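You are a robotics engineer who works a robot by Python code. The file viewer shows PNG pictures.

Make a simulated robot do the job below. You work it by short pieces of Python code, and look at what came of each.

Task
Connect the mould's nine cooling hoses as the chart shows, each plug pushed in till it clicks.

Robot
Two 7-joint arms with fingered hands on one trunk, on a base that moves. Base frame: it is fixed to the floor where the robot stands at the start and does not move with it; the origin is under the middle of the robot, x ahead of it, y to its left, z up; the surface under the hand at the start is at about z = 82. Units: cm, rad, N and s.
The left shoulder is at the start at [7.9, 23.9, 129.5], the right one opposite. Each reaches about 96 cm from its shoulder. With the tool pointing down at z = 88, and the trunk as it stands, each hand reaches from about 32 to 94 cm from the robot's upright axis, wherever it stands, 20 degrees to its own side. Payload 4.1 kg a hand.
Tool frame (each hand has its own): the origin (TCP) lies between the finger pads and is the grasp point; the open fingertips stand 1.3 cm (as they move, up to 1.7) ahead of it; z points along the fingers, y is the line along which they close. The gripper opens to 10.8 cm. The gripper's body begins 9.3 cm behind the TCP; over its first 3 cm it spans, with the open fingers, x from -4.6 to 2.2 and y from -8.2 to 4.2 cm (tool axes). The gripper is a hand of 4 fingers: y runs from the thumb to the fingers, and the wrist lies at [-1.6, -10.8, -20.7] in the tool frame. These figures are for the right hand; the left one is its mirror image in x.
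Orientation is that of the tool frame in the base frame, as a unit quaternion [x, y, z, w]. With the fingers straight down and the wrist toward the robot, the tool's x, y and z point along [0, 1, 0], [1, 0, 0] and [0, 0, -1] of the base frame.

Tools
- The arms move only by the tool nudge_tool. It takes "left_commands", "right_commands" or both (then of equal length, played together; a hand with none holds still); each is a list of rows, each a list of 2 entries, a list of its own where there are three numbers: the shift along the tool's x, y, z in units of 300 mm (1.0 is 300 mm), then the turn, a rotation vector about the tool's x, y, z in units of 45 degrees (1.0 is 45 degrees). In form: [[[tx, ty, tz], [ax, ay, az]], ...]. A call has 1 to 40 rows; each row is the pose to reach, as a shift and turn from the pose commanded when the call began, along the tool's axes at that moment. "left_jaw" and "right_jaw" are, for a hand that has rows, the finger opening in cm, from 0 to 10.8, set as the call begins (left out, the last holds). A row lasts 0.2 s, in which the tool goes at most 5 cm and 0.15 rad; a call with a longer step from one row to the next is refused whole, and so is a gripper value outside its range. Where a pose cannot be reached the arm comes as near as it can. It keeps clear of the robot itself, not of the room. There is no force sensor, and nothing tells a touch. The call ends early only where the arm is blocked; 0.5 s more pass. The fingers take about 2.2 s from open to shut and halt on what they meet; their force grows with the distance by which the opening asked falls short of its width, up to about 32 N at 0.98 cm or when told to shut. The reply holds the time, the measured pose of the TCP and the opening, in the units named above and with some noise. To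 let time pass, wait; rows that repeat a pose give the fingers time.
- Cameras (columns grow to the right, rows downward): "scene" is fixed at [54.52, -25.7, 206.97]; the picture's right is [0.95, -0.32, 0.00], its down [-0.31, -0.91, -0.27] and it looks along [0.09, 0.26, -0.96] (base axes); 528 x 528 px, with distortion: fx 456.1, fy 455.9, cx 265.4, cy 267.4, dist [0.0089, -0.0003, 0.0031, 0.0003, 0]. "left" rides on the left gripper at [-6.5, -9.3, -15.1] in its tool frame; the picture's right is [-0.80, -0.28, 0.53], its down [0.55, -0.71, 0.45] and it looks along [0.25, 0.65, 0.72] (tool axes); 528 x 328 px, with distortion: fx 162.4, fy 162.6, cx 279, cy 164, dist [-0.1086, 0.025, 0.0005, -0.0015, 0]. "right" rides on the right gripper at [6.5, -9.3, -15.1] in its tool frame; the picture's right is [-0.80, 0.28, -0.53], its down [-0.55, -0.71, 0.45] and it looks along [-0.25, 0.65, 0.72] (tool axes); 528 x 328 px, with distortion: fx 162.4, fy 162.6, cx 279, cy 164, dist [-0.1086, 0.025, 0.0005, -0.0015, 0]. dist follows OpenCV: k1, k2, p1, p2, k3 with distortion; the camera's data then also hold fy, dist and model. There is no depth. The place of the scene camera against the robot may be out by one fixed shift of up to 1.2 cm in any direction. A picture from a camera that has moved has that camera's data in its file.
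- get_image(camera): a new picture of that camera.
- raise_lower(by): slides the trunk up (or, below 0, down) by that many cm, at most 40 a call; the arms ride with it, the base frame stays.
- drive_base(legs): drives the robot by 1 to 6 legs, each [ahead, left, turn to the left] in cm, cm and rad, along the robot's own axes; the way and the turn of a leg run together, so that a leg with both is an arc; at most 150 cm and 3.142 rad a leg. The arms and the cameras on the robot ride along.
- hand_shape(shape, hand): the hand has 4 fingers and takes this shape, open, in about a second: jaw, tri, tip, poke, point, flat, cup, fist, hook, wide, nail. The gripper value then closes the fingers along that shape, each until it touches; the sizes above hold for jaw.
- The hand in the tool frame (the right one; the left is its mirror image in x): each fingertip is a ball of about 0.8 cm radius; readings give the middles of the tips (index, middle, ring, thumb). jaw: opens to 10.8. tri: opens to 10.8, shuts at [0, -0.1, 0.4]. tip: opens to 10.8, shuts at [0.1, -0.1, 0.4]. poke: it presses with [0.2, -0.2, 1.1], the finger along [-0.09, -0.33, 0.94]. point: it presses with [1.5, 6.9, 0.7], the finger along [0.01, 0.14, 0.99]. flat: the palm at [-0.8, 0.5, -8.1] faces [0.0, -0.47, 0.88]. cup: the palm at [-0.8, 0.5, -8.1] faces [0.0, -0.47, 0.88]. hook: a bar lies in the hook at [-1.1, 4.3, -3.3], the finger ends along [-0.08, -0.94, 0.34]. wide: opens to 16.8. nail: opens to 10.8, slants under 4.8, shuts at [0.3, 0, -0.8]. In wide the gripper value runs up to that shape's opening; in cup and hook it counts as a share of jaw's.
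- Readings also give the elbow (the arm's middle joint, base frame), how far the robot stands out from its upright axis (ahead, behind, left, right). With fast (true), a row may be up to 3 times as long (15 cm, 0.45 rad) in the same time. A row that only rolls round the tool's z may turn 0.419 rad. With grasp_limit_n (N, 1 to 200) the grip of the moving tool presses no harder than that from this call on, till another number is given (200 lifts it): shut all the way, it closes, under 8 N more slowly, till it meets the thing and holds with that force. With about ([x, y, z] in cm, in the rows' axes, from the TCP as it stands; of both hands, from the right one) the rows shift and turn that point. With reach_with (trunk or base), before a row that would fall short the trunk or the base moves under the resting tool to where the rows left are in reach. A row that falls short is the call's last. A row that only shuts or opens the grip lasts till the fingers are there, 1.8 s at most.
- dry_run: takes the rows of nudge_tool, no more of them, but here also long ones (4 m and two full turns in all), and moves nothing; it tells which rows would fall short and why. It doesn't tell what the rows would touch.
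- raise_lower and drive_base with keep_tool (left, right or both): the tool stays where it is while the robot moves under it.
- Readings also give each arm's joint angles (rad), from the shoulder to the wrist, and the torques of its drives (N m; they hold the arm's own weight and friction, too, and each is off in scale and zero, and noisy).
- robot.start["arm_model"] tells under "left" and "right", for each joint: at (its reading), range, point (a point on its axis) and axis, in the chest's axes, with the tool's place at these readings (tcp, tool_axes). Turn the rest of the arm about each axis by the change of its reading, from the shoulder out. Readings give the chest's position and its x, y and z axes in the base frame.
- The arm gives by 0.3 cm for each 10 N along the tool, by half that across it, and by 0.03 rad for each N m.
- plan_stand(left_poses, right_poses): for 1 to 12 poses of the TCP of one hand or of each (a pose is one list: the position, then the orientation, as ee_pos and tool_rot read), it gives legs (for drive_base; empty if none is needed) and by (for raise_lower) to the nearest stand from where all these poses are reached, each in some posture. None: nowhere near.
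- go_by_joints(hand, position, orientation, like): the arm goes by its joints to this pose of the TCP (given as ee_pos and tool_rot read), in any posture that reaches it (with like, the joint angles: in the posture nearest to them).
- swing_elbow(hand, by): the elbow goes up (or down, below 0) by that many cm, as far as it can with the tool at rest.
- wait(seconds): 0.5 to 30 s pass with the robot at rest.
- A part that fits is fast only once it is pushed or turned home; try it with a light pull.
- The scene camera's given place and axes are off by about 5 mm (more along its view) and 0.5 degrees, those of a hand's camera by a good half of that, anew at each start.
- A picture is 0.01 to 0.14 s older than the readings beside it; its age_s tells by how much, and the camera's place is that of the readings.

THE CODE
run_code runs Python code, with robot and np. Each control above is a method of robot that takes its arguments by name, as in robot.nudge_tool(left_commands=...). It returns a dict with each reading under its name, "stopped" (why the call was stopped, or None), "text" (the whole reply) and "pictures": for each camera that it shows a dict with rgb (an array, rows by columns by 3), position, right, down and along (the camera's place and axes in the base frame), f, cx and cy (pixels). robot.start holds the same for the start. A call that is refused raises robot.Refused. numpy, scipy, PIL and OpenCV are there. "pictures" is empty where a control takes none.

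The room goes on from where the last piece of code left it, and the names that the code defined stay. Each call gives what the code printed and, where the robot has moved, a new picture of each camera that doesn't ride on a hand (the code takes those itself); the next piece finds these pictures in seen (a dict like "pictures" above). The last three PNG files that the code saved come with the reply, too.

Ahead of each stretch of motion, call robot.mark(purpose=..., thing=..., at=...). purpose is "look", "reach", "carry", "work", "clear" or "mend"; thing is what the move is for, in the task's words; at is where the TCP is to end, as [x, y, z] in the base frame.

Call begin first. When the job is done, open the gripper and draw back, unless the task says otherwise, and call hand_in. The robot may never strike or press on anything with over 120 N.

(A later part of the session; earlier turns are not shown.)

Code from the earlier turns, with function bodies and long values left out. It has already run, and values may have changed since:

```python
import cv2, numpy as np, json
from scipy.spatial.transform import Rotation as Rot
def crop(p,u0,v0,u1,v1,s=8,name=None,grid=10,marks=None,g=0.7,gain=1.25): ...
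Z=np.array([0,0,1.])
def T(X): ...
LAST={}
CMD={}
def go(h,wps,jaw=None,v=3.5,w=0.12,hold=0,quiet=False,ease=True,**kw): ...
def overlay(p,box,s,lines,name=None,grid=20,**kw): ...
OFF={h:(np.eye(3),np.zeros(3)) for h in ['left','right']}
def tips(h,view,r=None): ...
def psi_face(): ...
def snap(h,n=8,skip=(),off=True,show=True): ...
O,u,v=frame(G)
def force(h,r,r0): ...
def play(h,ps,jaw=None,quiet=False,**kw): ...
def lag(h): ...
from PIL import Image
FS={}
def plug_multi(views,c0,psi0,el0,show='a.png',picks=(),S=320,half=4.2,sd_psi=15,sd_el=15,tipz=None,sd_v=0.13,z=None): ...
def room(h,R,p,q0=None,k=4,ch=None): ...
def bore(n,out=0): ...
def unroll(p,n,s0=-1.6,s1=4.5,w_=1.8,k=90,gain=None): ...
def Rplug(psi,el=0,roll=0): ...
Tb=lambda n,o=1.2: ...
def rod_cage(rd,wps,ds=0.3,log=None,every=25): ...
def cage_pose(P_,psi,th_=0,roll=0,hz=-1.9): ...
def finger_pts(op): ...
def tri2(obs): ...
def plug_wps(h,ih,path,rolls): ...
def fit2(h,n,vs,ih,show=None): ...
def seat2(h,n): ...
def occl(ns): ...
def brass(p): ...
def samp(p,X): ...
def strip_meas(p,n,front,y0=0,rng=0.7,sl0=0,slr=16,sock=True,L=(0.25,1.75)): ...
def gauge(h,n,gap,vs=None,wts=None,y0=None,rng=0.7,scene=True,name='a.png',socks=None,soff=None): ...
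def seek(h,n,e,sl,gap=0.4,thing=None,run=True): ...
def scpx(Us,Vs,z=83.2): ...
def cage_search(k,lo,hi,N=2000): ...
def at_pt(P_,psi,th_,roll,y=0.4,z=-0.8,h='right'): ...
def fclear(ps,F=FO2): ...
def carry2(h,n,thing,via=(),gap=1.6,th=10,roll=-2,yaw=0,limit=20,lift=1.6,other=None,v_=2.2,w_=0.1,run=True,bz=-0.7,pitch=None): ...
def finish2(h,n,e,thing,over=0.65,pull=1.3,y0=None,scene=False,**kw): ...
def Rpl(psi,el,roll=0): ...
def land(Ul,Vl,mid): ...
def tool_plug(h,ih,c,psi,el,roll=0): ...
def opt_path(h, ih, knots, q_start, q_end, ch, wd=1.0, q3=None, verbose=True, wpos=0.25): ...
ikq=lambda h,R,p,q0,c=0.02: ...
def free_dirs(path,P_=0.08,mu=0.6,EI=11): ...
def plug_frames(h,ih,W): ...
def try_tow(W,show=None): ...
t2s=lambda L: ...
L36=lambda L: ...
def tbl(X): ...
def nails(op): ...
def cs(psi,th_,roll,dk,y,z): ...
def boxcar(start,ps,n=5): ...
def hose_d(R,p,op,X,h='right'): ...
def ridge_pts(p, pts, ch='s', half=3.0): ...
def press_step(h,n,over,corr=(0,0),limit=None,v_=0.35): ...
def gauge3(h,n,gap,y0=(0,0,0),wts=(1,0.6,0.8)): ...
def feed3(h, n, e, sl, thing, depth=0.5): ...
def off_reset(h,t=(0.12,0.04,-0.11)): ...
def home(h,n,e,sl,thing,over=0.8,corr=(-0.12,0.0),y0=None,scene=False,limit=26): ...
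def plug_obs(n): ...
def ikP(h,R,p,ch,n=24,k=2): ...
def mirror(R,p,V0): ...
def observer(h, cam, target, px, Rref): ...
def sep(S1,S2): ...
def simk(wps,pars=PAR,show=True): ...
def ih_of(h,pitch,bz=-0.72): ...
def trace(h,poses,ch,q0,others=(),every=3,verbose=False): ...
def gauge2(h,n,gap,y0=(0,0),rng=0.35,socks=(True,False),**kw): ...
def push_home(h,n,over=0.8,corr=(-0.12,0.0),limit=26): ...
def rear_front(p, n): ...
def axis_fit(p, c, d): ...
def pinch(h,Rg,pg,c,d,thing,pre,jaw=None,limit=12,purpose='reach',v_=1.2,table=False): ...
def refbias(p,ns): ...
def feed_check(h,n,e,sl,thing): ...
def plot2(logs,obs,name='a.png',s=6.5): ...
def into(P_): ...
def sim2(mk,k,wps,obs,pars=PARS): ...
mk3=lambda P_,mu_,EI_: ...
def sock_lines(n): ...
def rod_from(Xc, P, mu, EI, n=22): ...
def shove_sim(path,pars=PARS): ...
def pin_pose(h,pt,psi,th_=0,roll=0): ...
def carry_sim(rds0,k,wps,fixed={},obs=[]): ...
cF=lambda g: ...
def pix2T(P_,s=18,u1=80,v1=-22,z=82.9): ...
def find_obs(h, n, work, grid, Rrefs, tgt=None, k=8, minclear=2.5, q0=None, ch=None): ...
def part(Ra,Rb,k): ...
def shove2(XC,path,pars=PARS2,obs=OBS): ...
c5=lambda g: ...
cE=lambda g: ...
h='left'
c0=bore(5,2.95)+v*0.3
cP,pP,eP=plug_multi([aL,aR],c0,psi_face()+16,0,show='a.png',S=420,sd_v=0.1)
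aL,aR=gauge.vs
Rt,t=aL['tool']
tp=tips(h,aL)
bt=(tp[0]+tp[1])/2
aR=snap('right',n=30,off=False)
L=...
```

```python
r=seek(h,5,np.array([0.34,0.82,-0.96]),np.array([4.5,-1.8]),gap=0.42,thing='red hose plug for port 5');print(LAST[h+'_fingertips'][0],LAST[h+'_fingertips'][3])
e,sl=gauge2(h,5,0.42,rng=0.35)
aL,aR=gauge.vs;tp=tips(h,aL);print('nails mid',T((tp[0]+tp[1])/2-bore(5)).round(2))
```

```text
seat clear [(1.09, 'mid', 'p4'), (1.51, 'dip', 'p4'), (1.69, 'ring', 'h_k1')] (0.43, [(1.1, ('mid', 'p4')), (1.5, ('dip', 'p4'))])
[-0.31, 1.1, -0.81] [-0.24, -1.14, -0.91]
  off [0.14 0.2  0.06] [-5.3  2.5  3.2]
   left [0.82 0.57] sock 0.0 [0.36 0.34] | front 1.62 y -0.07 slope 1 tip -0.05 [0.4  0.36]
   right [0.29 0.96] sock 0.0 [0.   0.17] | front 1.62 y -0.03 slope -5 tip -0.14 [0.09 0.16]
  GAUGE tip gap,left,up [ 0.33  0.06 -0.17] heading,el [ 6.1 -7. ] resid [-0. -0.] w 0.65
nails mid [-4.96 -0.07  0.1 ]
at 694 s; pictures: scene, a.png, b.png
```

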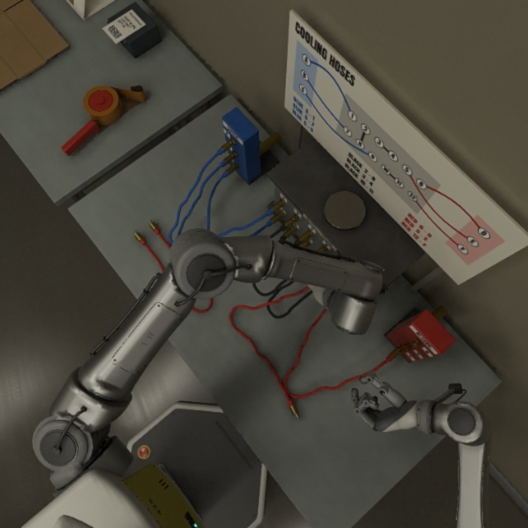

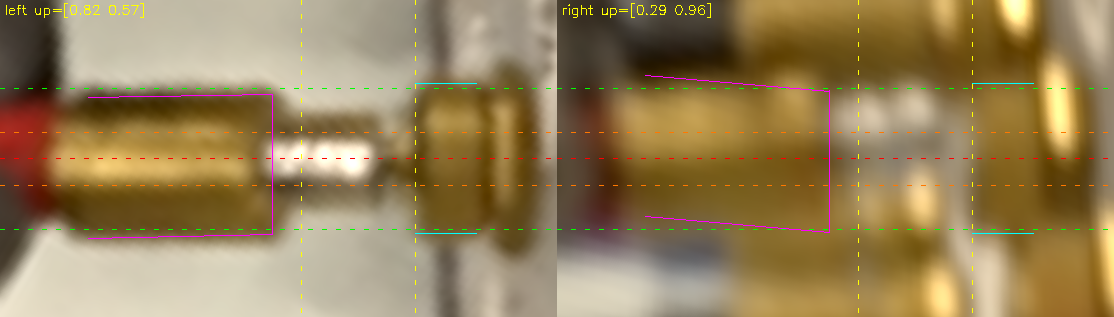

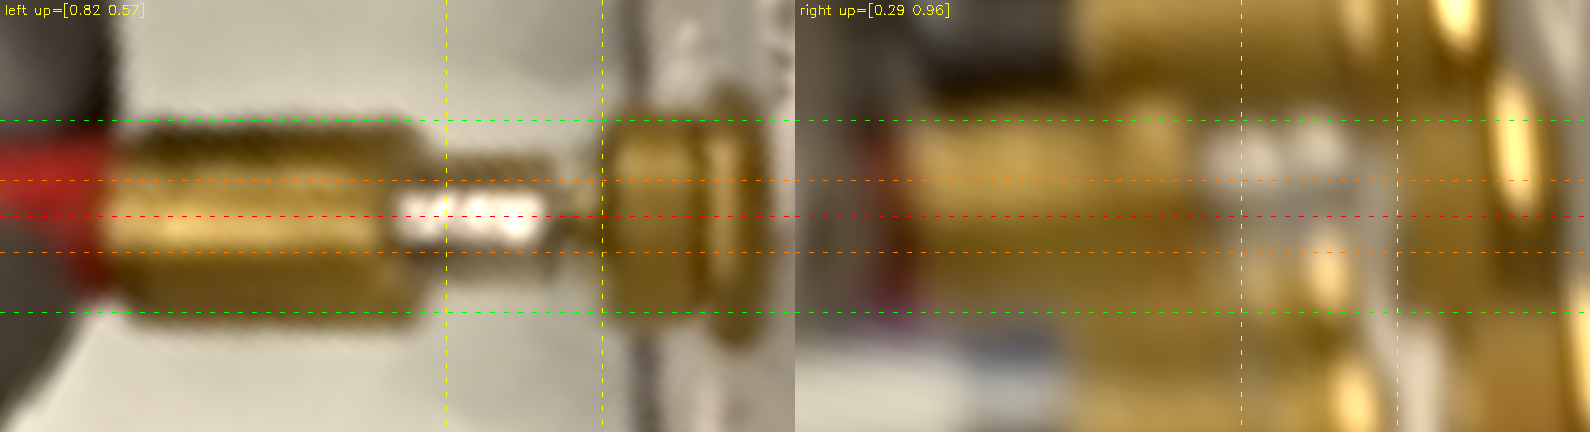

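```python
A0=snap('right',n=40,off=False);L0=snap('left',n=12,off=False)
R_,p_=CMD[h];r=go(h,[(R_,p_+v*0.24-Z*0.23)],v=0.3,ease=False,quiet=True)
A1=snap('right',n=40,off=False);L1=snap('left',n=12)
print(T(L1['tool'][1]-L0['tool'][1]).round(2))
A1c=dict(A0);A1c['rgb']=A1['rgb']
Dd=dict(A0);df=np.asarray(A1['rgb'],np.float32)-np.asarray(A0['rgb'],np.float32);Dd['rgb']=np.clip(60+df*2.0,0,255)
Image.fromarray(np.vstack([np.hstack([unroll(p,5,s1=5.0,k=130) for p in (A0,A1c)]),np.hstack([unroll(p,5,s1=5.0,k=130) for p in (Dd,L1)])])).save('a.png')
```

```text
right edges 10 6 mad 0.06 corr [-0.1   0.26 -0.03] [-1.  -0.1 -0.3] bias [ 0.59 -0.18]
  left edges 0 27 mad 0.09 corr [-0.19 -0.15 -0.16] [-0.4  1.   0.8] bias [ 0.   -0.36]
  right edges 10 6 mad 0.07 corr [-0.07  0.27 -0.03] [-1.1 -0.6 -0.3] bias [ 0.58 -0.18]
  left edges 0 25 mad 0.03 corr [-0.03 -0.14 -0.08] [-1.   1.7  0.5] bias [ 0.   -0.37]
  off [ 0.1   0.28 -0.07] [-4.5  3.   1.8]
[-0.04  0.32 -0.35]
at 695 s; pictures: scene, a.png
```

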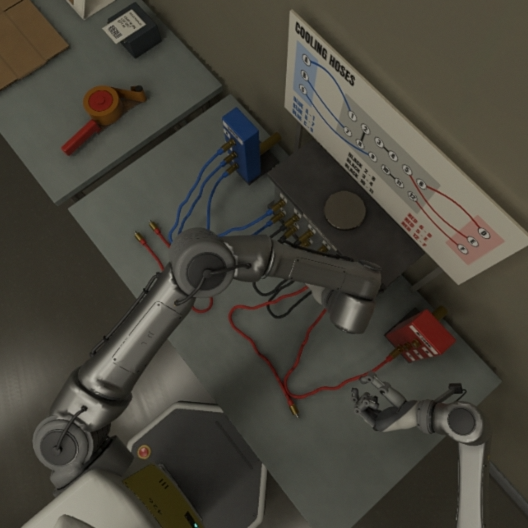

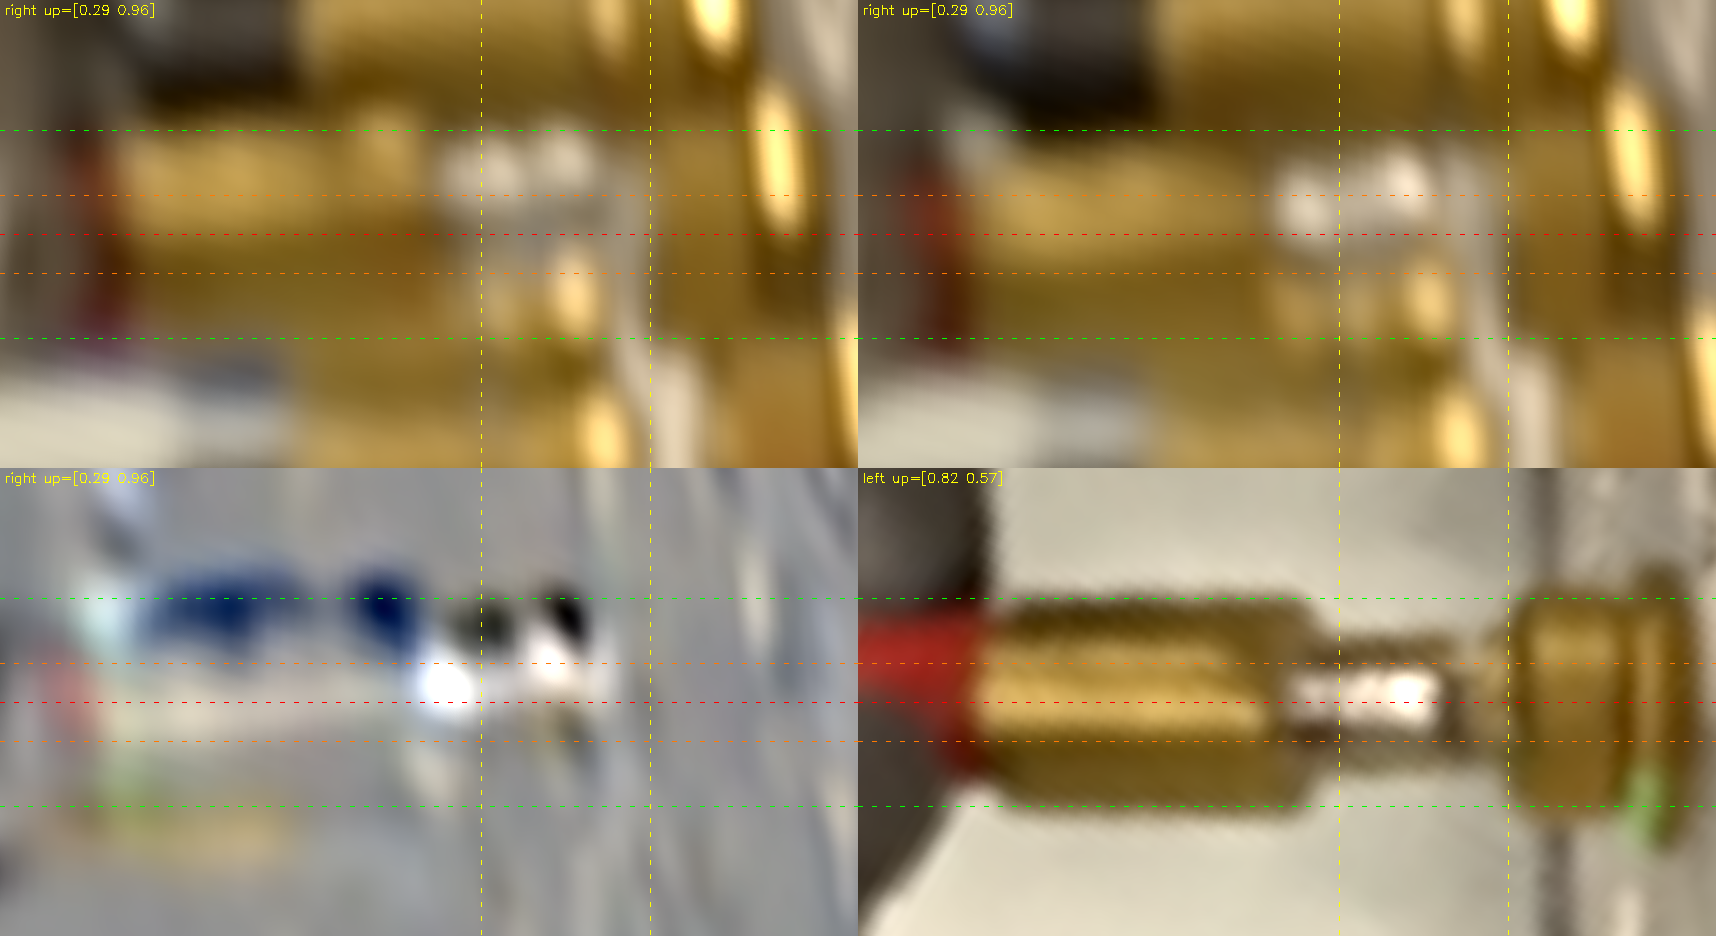

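```python
r=seek(h,5,np.array([0.45,-0.16,0.19]),np.array([-6.5,0.0]),gap=0.35,thing='red hose plug for port 5');print(LAST[h+'_fingertips'][0],LAST[h+'_fingertips'][3])
A2=snap('right',n=40,off=False);L2=snap('left',n=12);tp=tips(h,L2);print('nails mid',T((tp[0]+tp[1])/2-bore(5)).round(2))
m=strip_meas(L2,5,1.65,0,0.35,sock=True);print({k:np.round(x,2) for k,x in m.items() if k in('so','front','y','sl')})
A2c=dict(A0);A2c['rgb']=A2['rgb'];df=np.asarray(A2['rgb'],np.float32)-np.asarray(A1['rgb'],np.float32);Dd['rgb']=np.clip(60+df*2.0,0,255)
Image.fromarray(np.vstack([np.hstack([unroll(p,5,s1=5.0,k=130) for p in (A1c,A2c)]),np.hstack([unroll(p,5,s1=5.0,k=130) for p in (Dd,L2)])])).save('a.png')
```

```text
seat clear [(1.21, 'mid', 'p4'), (1.5, 'dip', 'p4'), (1.68, 'pip', 'p4')] (0.39, [(1.2, ('mid', 'p4')), (1.5, ('dip', 'p4'))])
[-0.31, 1.1, -0.81] [-0.24, -1.14, -0.91]
  right edges 10 6 mad 0.1 corr [-0.07  0.28 -0.02] [-1.  -0.9 -0.2] bias [ 0.59 -0.17]
  left edges 0 19 mad 0.09 corr [-0.04 -0.19 -0.05] [-3.2  1.1  0.4] bias [ 0.   -0.32]
  off [ 0.06  0.2  -0.07] [ 1.4 -0.1  0.7]
nails mid [-4.96 -0.19 -0.45]
{'so': np.float64(0.0), 'y': np.float64(-0.15), 'sl': np.float64(5.0), 'front': np.float64(1.65)}
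at 696 s; pictures: scene, a.png
```

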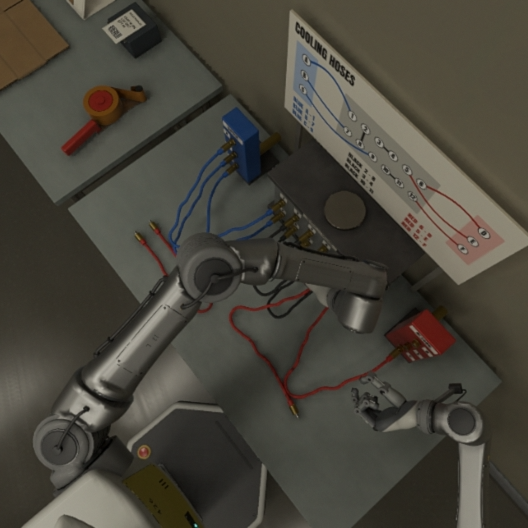

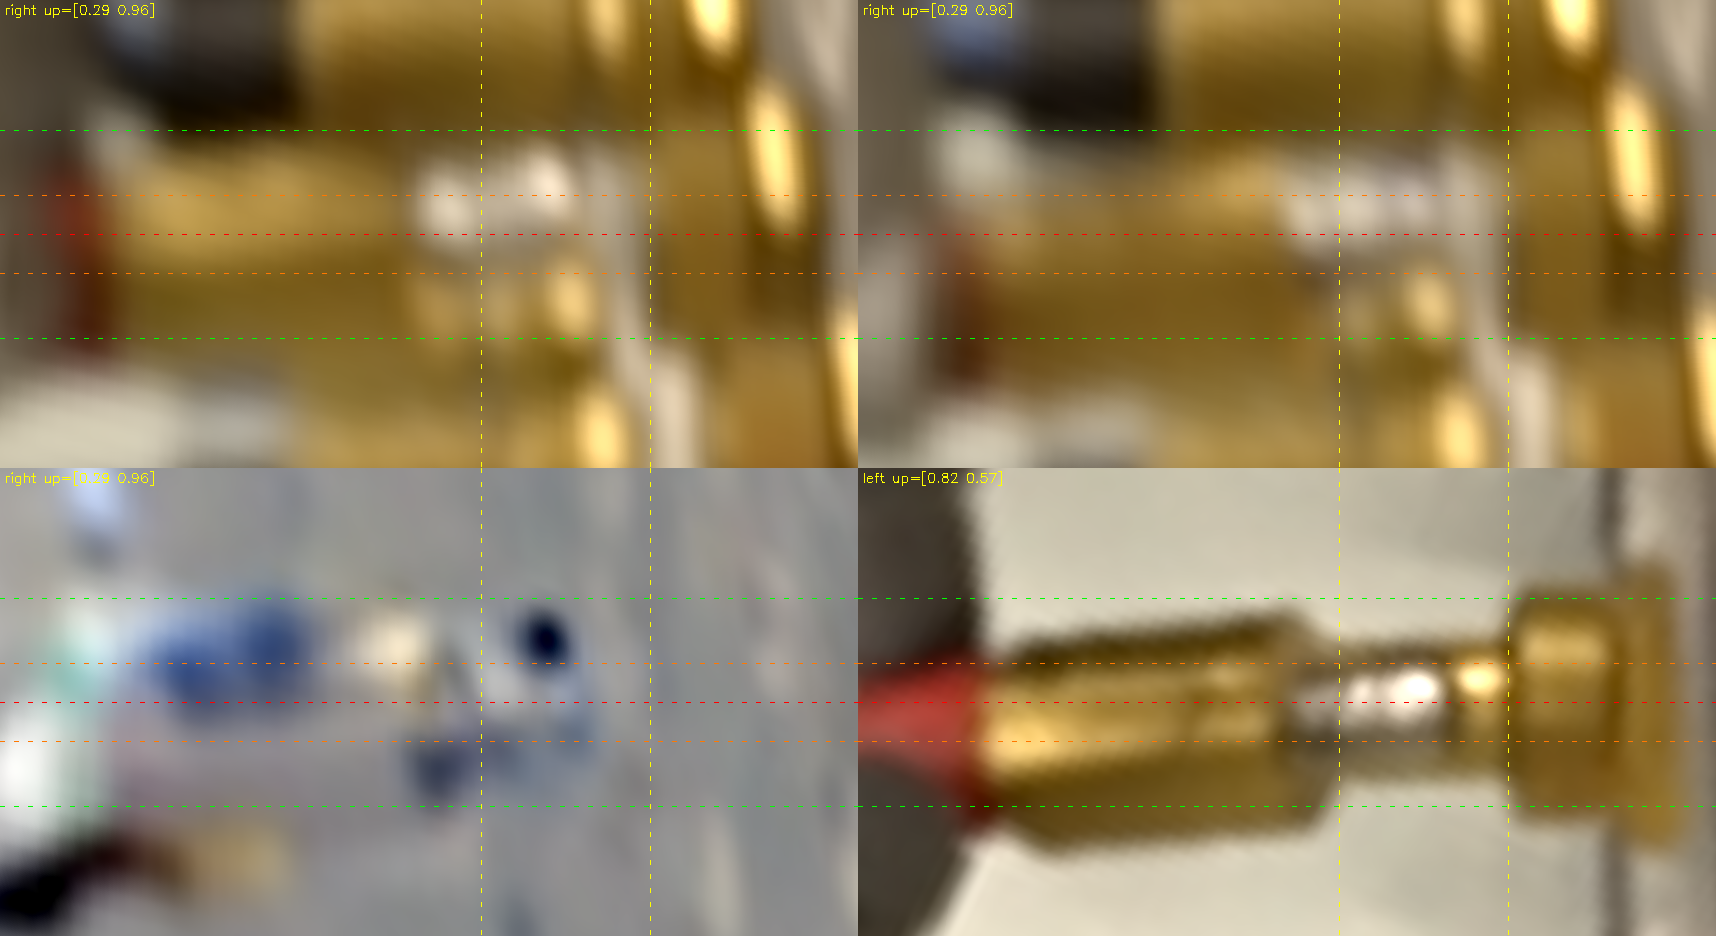

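```python
ok=feed_check(h,5,[0.45,-0.03,0.03],[-0.5,9.0],'red hose plug into port 5');print(ok,LAST[h+'_fingertips'][0],LAST[h+'_fingertips'][3])
A3=snap('right',n=30,off=False);L3=snap('left',n=10,off=False)
Image.fromarray(np.hstack([unroll(p,5,s1=5.0,k=130) for p in (L3,A3)])).save('a.png')
```

```text
feed F [ 3.9 -0.8  1.1] lag [-0.14  0.01 -0.09] w 0.61
front 0.89 y -0.15 slope 2.0
True [-0.16, 1.13, -0.76] [-0.21, -1.04, -1.01]
  right edges 10 6 mad 0.06 corr [-0.    0.19 -0.09] [-1.6 -0.3 -1.1] bias [ 0.63 -0.13]
  left no edges
at 698 s; pictures: scene, a.png
```

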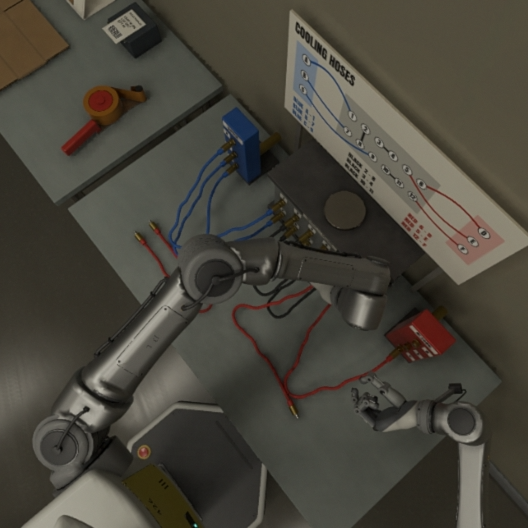

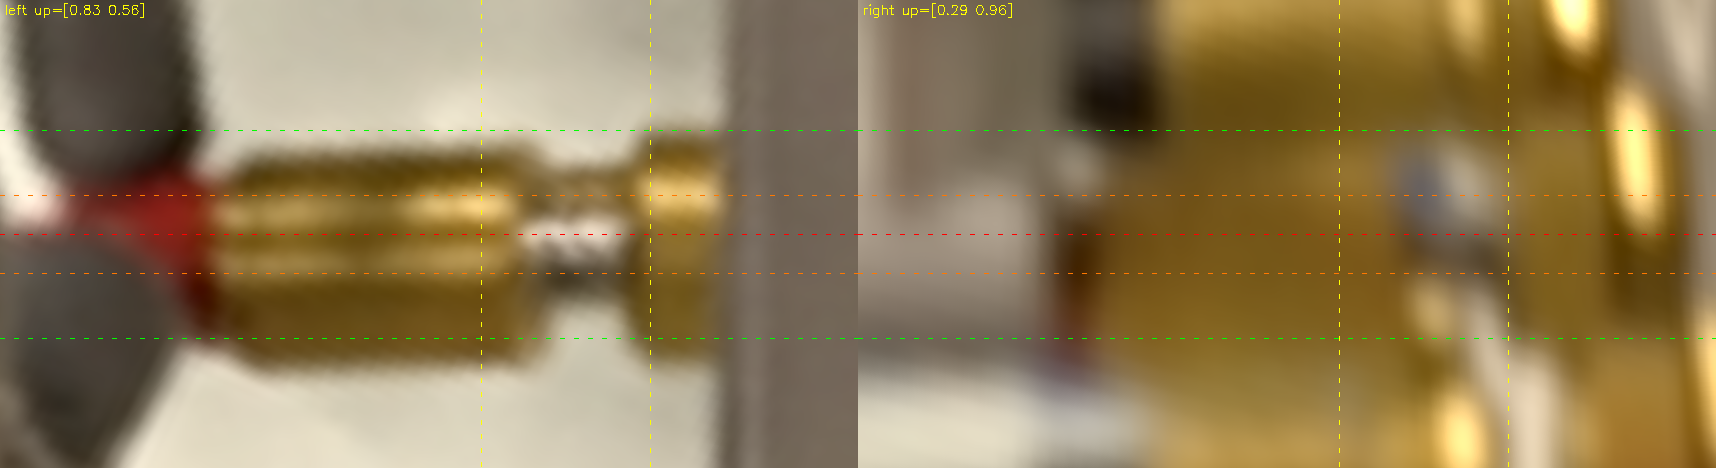

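```python
ok=push_home(h,5,over=0.88,corr=(-0.08,0.2),limit=27)
print(ok,rear_front(FS['seat'],5))
```

```text
over 0.88 F [36.4  1.5 -6.2] lag [-1.14 -0.24  0.28] turn [0.2 0.4 0.3] w 0.0 [-0.34, 0.92, -0.72] [-0.33, -0.44, -1.0]
short of seat 0.26
HALT after press
False [ 2.94  0.13 -0.28]
at 700 s; pictures: scene, a.png
```

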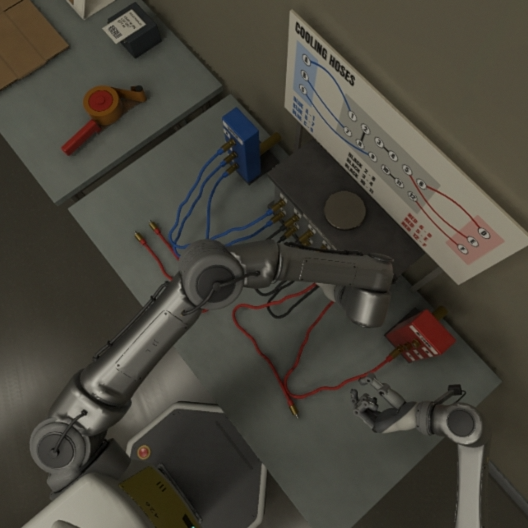

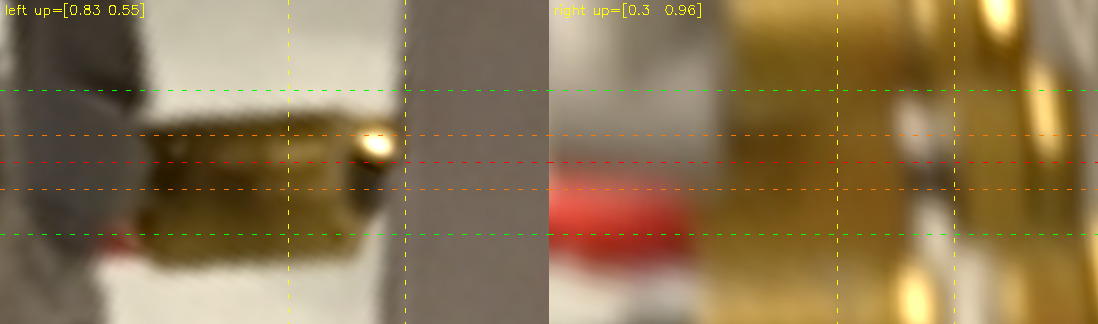

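```python
robot.mark(purpose='mend',thing='red hose plug in port 5: grip anew',at=(CMD[h][1]-u*1.4).round(1).tolist())
R_,p_=CMD[h];r=go(h,[(R_,p_-u*1.35+Z*0.1)],v=0.5,ease=False,quiet=True);print(force(h,r,FS['r0']),lag(h)-FS['l0'])
r=play(h,[CMD[h]]*2,jaw=2.1,quiet=True);print(r[h+'_gripper_width'],r[h+'_fingertips'][0],r[h+'_fingertips'][3])
A3=snap('right',n=30,off=False);L3=snap('left',n=10,off=False);tp=tips(h,L3);print('nails mid',T((tp[0]+tp[1])/2-bore(5)).round(2))
Image.fromarray(np.hstack([unroll(p,5,s1=5.5,k=120) for p in (L3,A3)])).save('a.png')
```

```text
[ 3.   0.3 -3.5] [ 0.21610146 -0.07848622  0.17855358]
2.13 [-0.21, 1.81, -0.79] [0.0, -1.84, -0.9]
  right edges 10 13 mad 0.08 corr [-0.02  0.28  0.06] [-1.2  1.1 -2.5] bias [ 0.62 -0.24]
  left no edges
nails mid [-3.73 -0.28  0.48]
at 702 s; pictures: scene, a.png
```

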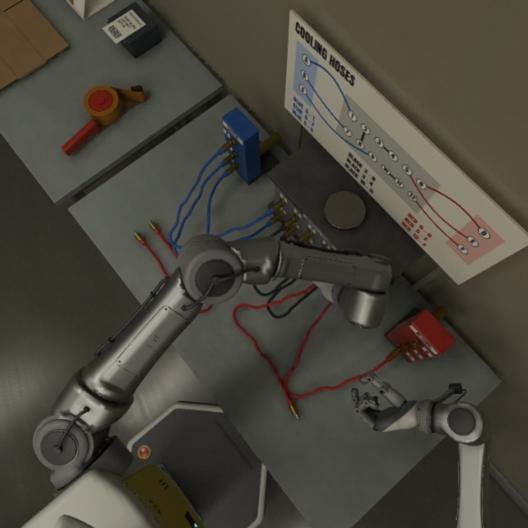

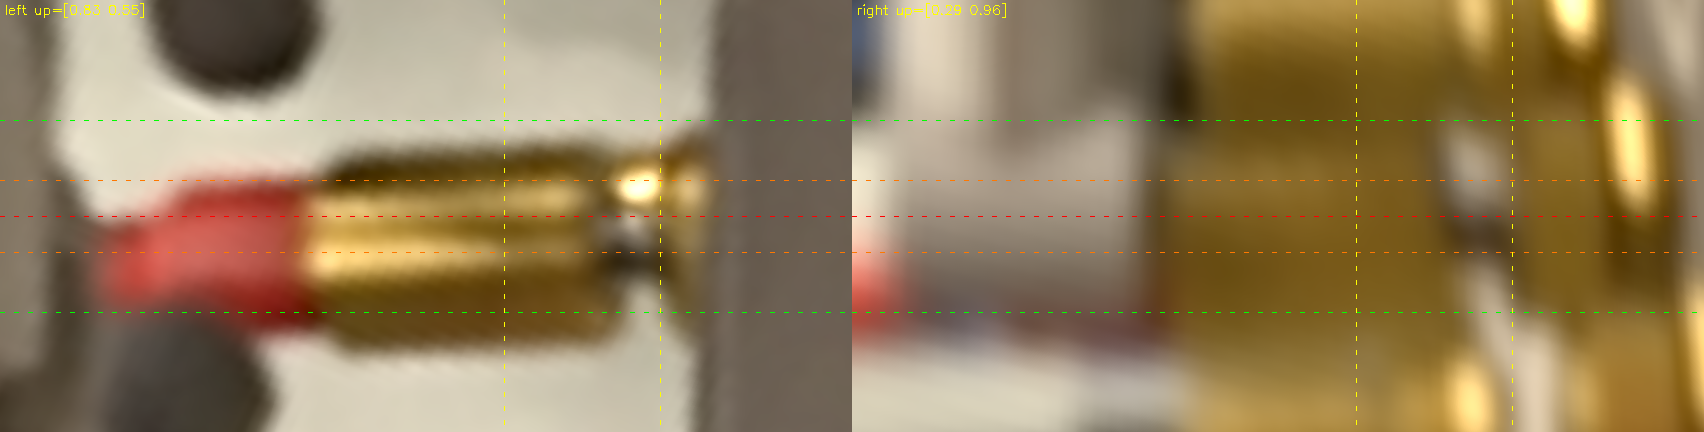

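```python
R_,p_=CMD[h];nm=np.array([-0.1,0,-0.85]);mid=p_+R_@nm
Rr=Rot.from_rotvec(v*np.radians(-5.5)+Z*np.radians(-1.7)).as_matrix();Rn=Rr@R_;print('x axis now',T(-Rn[:,0]).round(3))
midn=mid+v*0.23-Z*1.2+u*0.05;pn=midn-Rn@nm;print(room(h,Rn,pn+OFF[h][1]))
robot.mark(purpose='mend',thing='red hose plug in port 5: grip anew',at=pn.round(1).tolist())
r=go(h,[(Rn,pn)],v=0.6,w=0.05,ease=False,quiet=True)
A3=snap('right',n=20,off=False);L3=snap('left',n=10,off=False);tp=tips(h,L3);print('nails mid',T((tp[0]+tp[1])/2-bore(5)).round(2))
Image.fromarray(np.hstack([unroll(p,5,s1=5.5,k=120) for p in (L3,A3)])).save('a.png')
```

```text
x axis now [0.979 0.031 0.202]
(0.45, [(0.9, ('mid', 'h_k1')), (1.3, ('dip', 'p4')), (1.3, ('ring', 'h_k1')), (1.4, ('pip', 'p4'))])
  right edges 10 13 mad 0.1 corr [-0.04  0.26  0.08] [-1.4  1.1 -3.4] bias [ 0.6  -0.29]
  left edges 0 27 mad 0.05 corr [-0.19 -0.08 -0.04] [-2.2  0.4  0.4] bias [ 0.   -0.34]
nails mid [-3.68  0.09 -0.61]
at 703 s; pictures: scene, a.png
```

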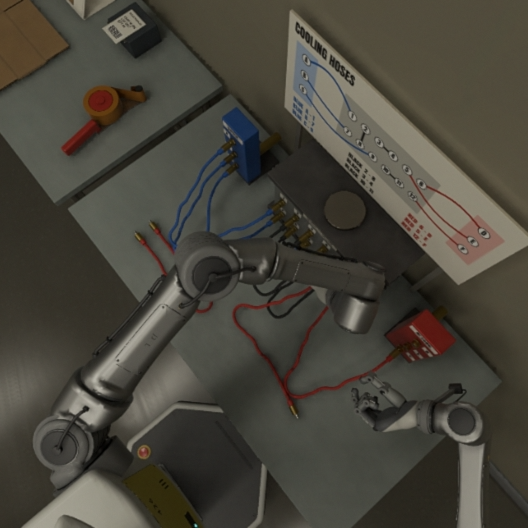

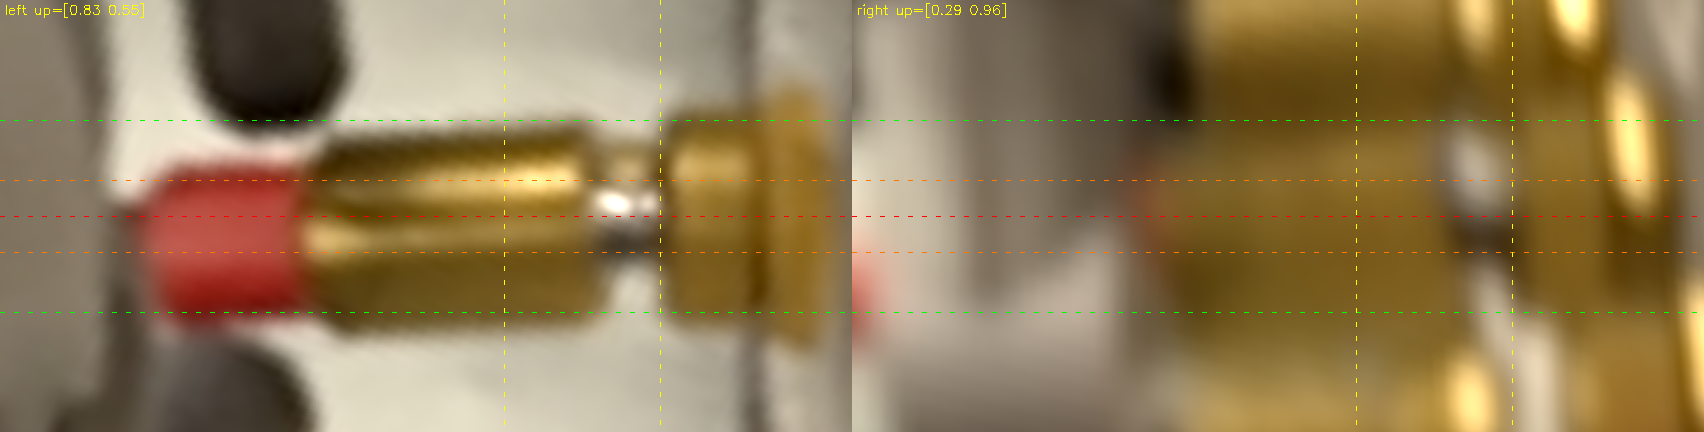

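```python
r0=dict(LAST);R_,p_=CMD[h]
r=play(h,[(R_,p_-u*0.04)],jaw=0,grasp_limit_n=15,quiet=True);print('w',r[h+'_gripper_width'],r[h+'_fingertips'][0],r[h+'_fingertips'][3],force(h,r,r0))
r=go(h,[(R_,p_+Z*0.45-v*0.06)],v=0.25,ease=False,jaw=0,grasp_limit_n=26,quiet=True);print('w',r[h+'_gripper_width'],r[h+'_fingertips'][0],r[h+'_fingertips'][3],force(h,r,r0))
A3=snap('right',n=20,off=False);L3=snap('left',n=10,off=False);tp=tips(h,L3);print('nails mid',T((tp[0]+tp[1])/2-bore(5)).round(2))
m=strip_meas(L3,5,0.55,0,0.35,sock=True);print({k:np.round(x,2) for k,x in m.items() if k in('so','front','y','sl')})
Image.fromarray(np.hstack([unroll(p,5,s1=5.5,k=120) for p in (L3,A3)])).save('a.png')
```

```text
w 0.97 [-0.42, 1.08, -0.79] [-0.13, -1.3, -0.94] [0.9 1.2 0. ]
w 0.97 [-0.25, 1.05, -0.8] [-0.25, -1.19, -1.02] [-0.3  0.8  2.6]
  right edges 10 14 mad 0.09 corr [-0.05  0.27  0.04] [-0.2  2.  -3.5] bias [ 0.58 -0.3 ]
  left edges 0 27 mad 0.08 corr [-0.02 -0.13 -0.12] [-1.3  0.6  0. ] bias [ 0.   -0.35]
nails mid [-3.64 -0.05 -0.18]
{'so': np.float64(-0.02), 'y': np.float64(0.03), 'sl': np.float64(0.0), 'front': np.float64(0.57)}
at 705 s; pictures: scene, a.png
```

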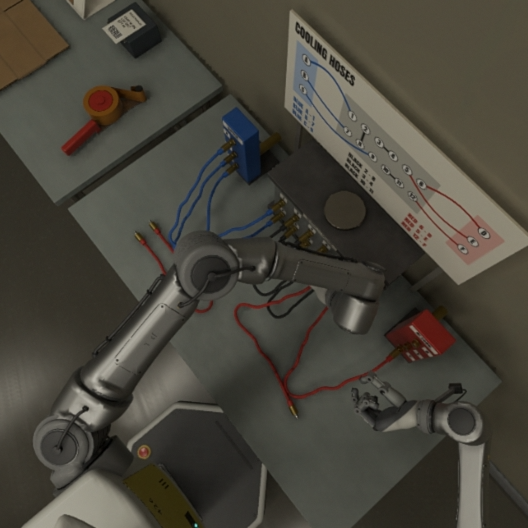

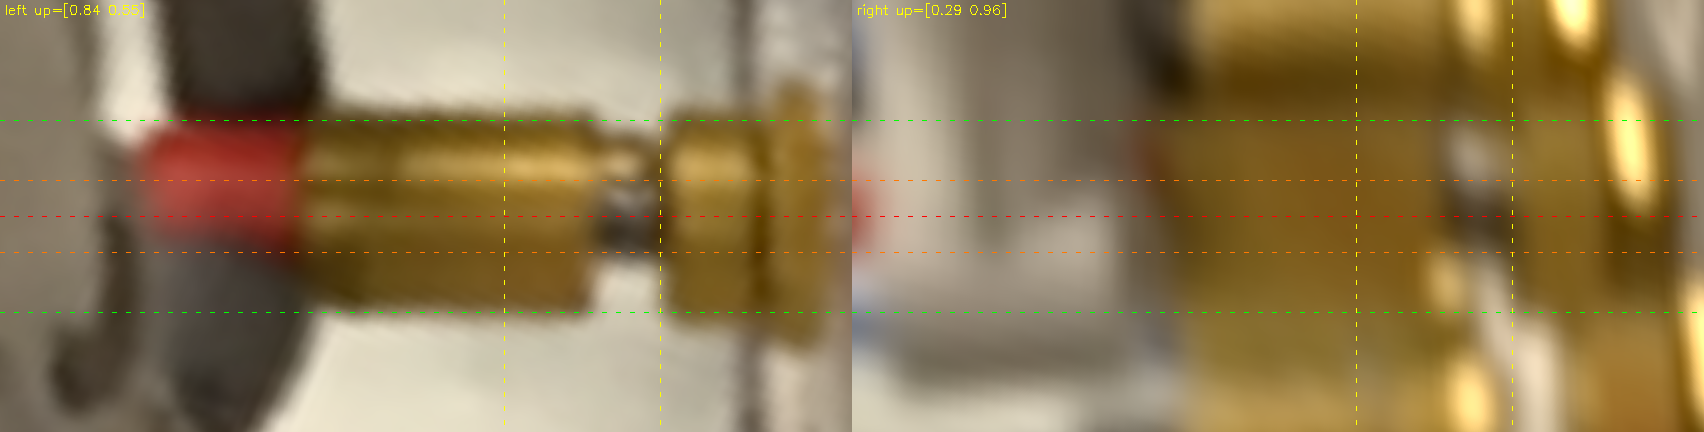

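```python
R_,p_=CMD[h];FS.update(r0=dict(r0),l0=lag(h),mouth=p_-u*0.85,R=R_)
robot.mark(purpose='work',thing='red hose plug into port 5',at=(p_+u*0.45).round(1).tolist())
ok=push_home(h,5,over=0.92,corr=(-0.12,-0.14),limit=29)
print(ok,rear_front(FS['seat'],5))
```

```text
over 0.92 F [16.9  2.2  2. ] lag [-0.53 -0.1   0.16] turn [-0.1 -0.1  0. ] w 0.87 [-0.24, 1.02, -0.75] [-0.25, -1.19, -1.02]
short of seat -0.39
pull F [-4.4  1.6  2. ] lag [-0.    0.03  0.29] gave 1.01 w 0.82
NOT SURE
[-0.24, 1.02, -0.75] [-0.25, -1.19, -1.02]
False [ 3.29  0.12 -0.12]
at 708 s; pictures: scene, a.png
```

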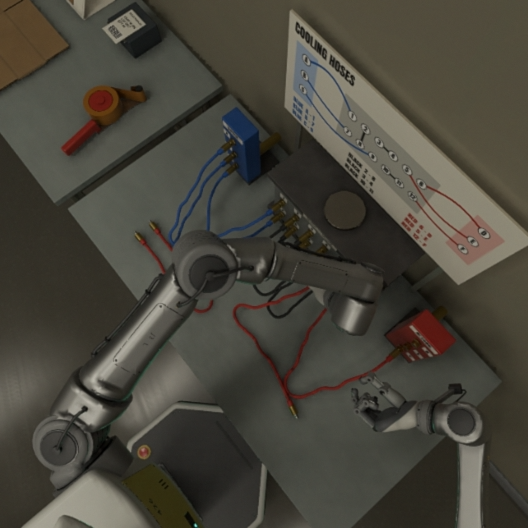

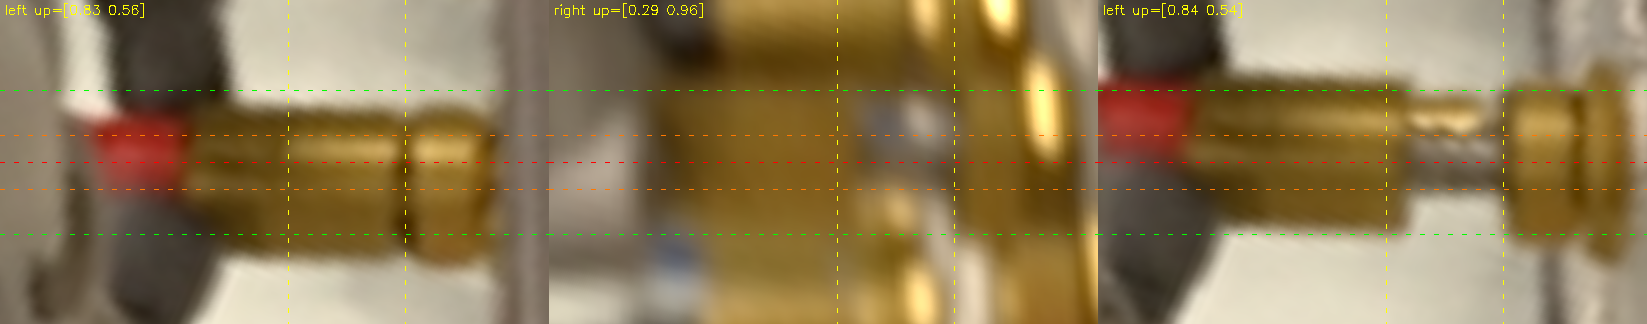

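```python
R_,p_=CMD[h];Lb=snap('left',n=10,off=False)
robot.mark(purpose='mend',thing='red hose plug for port 5: draw it clear',at=(p_-u*1.4).round(1).tolist())
r=go(h,[(R_,p_-u*1.4)],v=0.5,ease=False,quiet=True);print('w',r[h+'_gripper_width'],r[h+'_fingertips'][0],r[h+'_fingertips'][3],force(h,r,FS['r0']),lag(h)-FS['l0'])
e,sl=gauge2(h,5,1.15,rng=0.45)
La=gauge.vs[0];tp=tips(h,La);print('nails mid',T((tp[0]+tp[1])/2-bore(5)).round(2))
Image.fromarray(np.hstack([crop(p,260,165,330,215,s=10,gain=2.0,g=0.8) for p in (Lb,La)])).save('c.png')
```

```text
left edges 0 27 mad 0.08 corr [ 0.03 -0.2  -0.06] [-2.   2.9  0.4] bias [ 0.   -0.34]
w 0.86 [-0.29, 1.07, -0.85] [-0.19, -1.12, -1.07] [-0.9  0.1  0.2] [-0.0207746   0.12110134  0.19909482]
  off [-0.07  0.23  0.09] [-3.7 -4.3 -1.9]
   left [0.84 0.54] sock 0.0 [0.34 0.36] | front 2.55 y 0.33 slope 2 tip 0.38 [0.43 0.35]
   right [0.29 0.96] sock 0.0 [0.01 0.16] | front 2.49 y 0.37 slope 1 tip 0.39 [0.26 0.39]
  GAUGE tip gap,left,up [1.27 0.23 0.34] heading,el [2.1 0.4] resid [-0.  0.] w 0.86
nails mid [-5.39  0.18 -0.1 ]
at 709 s; pictures: scene, a.png, b.png, c.png
```

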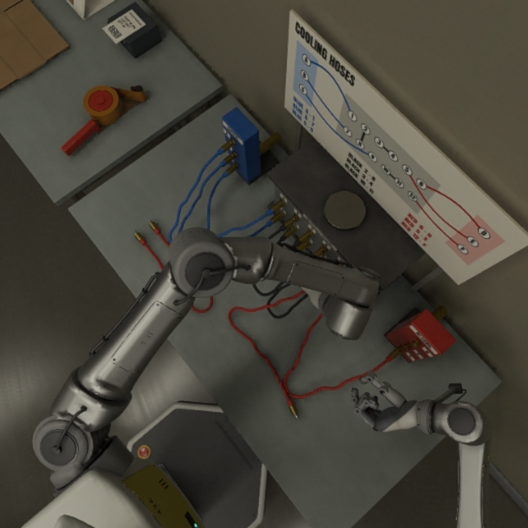

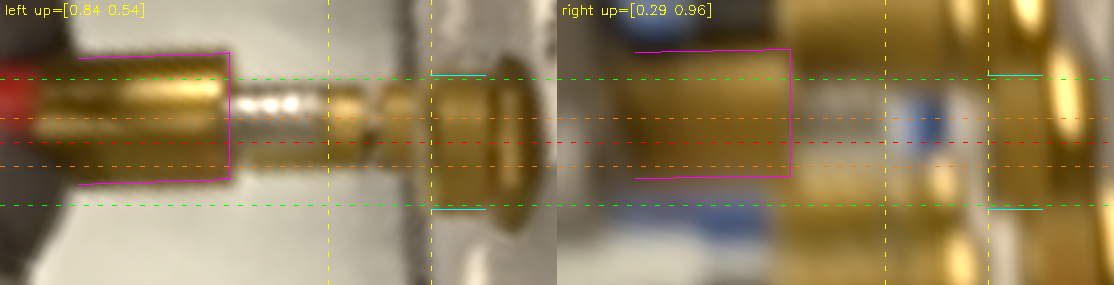

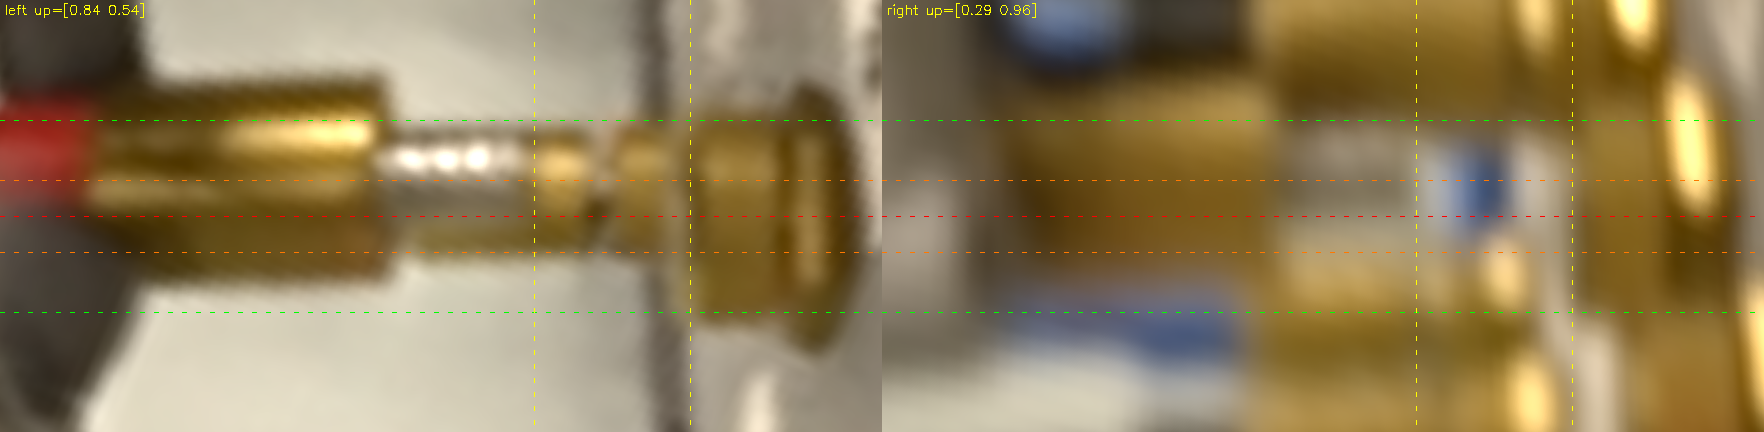

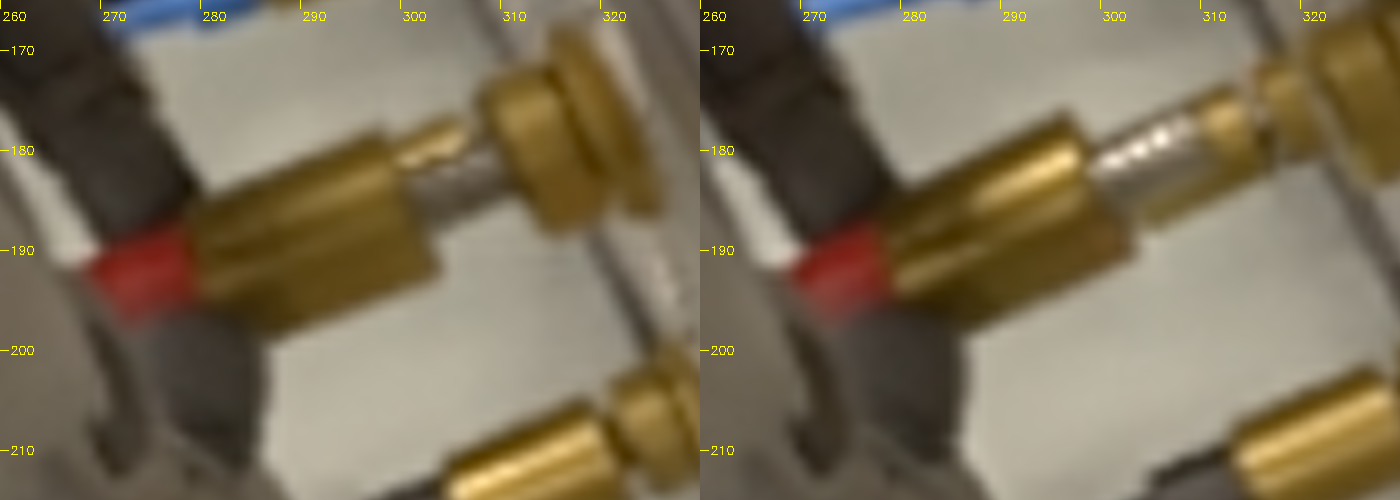

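```python
r=seek(h,5,np.array([1.25,0.25,0.31]),np.array([1.5,0.0]),gap=0.45,thing='red hose plug for port 5')
e,sl=gauge2(h,5,0.45,rng=0.3)
La=gauge.vs[0];tp=tips(h,La);print('nails mid',T((tp[0]+tp[1])/2-bore(5)).round(2))
```

```text
seat clear [(0.74, 'mid', 'p4'), (1.17, 'dip', 'p4'), (1.28, 'ring', 'h_k1')] (0.46, [(0.7, ('mid', 'p4')), (1.2, ('dip', 'p4'))])
  off [ 0.04  0.18 -0.02] [-1.8 -4.4  3.4]
   left [0.83 0.56] sock 0.0 [0.35 0.37] | front 1.65 y -0.12 slope 1 tip -0.1 [0.41 0.35]
   right [0.29 0.96] sock 0.0 [0.02 0.15] | front 1.63 y -0.26 slope -3 tip -0.33 [0.1  0.17]
  GAUGE tip gap,left,up [ 0.34  0.15 -0.39] heading,el [ 4.2 -4.4] resid [ 0. -0.] w 0.86
nails mid [-4.48 -0.01 -0.52]
at 710 s; pictures: scene, a.png, b.png
```

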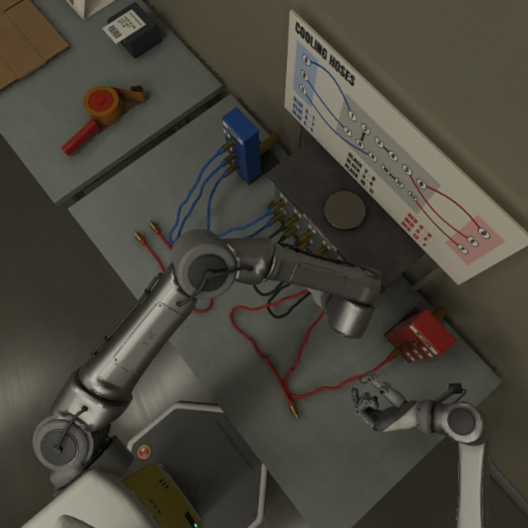

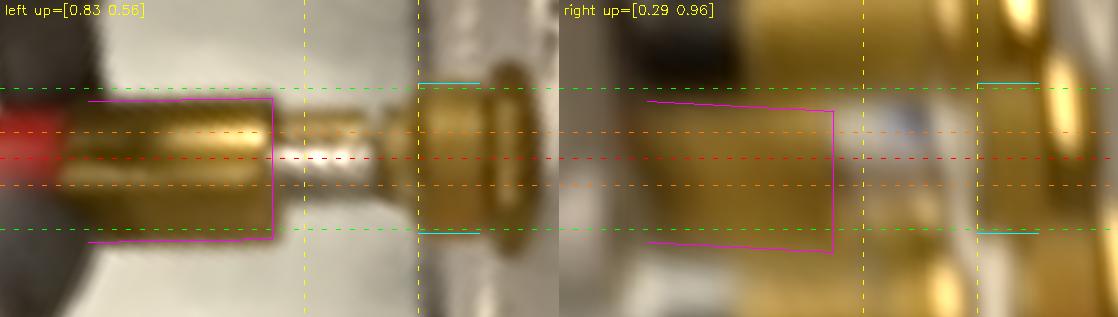

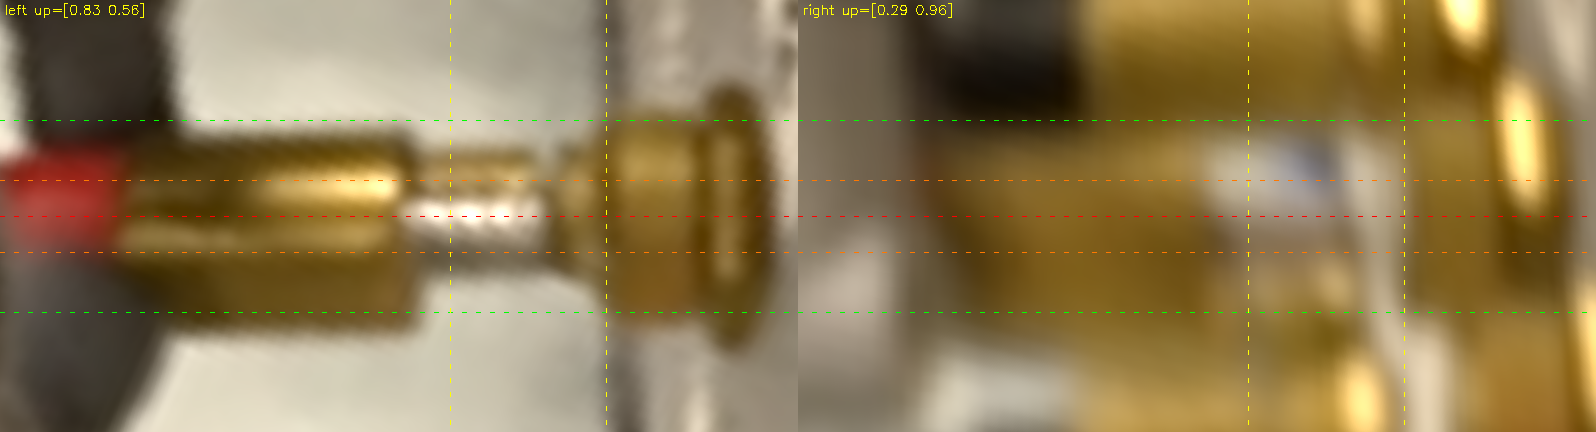

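```python
ok=feed_check(h,5,[0.38,-0.02,-0.15],[0.0,2.3],'red hose plug into port 5')
if ok: ok=push_home(h,5,over=1.1,corr=(-0.1,-0.12),limit=29)
print(ok,rear_front(FS['seat'],5))
```

```text
feed F [ 3.7 -1.   1.4] lag [ 0.07  0.02 -0.19] w 0.83
front 0.79 y -0.01 slope -1.0
over 1.1 F [34.7  1.7 -1.3] lag [-1.02 -0.18  0.14] turn [ 0.  -0.2  0.3] w 0.88 [-0.29, 1.07, -0.85] [-0.19, -1.12, -1.07]
short of seat -0.08
pull F [-8.5  1.1  0.4] lag [0.42 0.02 0.03] gave 0.28 w 0.89
LATCHED
[-0.29, 1.07, -0.85] [-0.19, -1.12, -1.07]
True [ 3.29  0.09 -0.16]
at 715 s; pictures: scene, a.png
```

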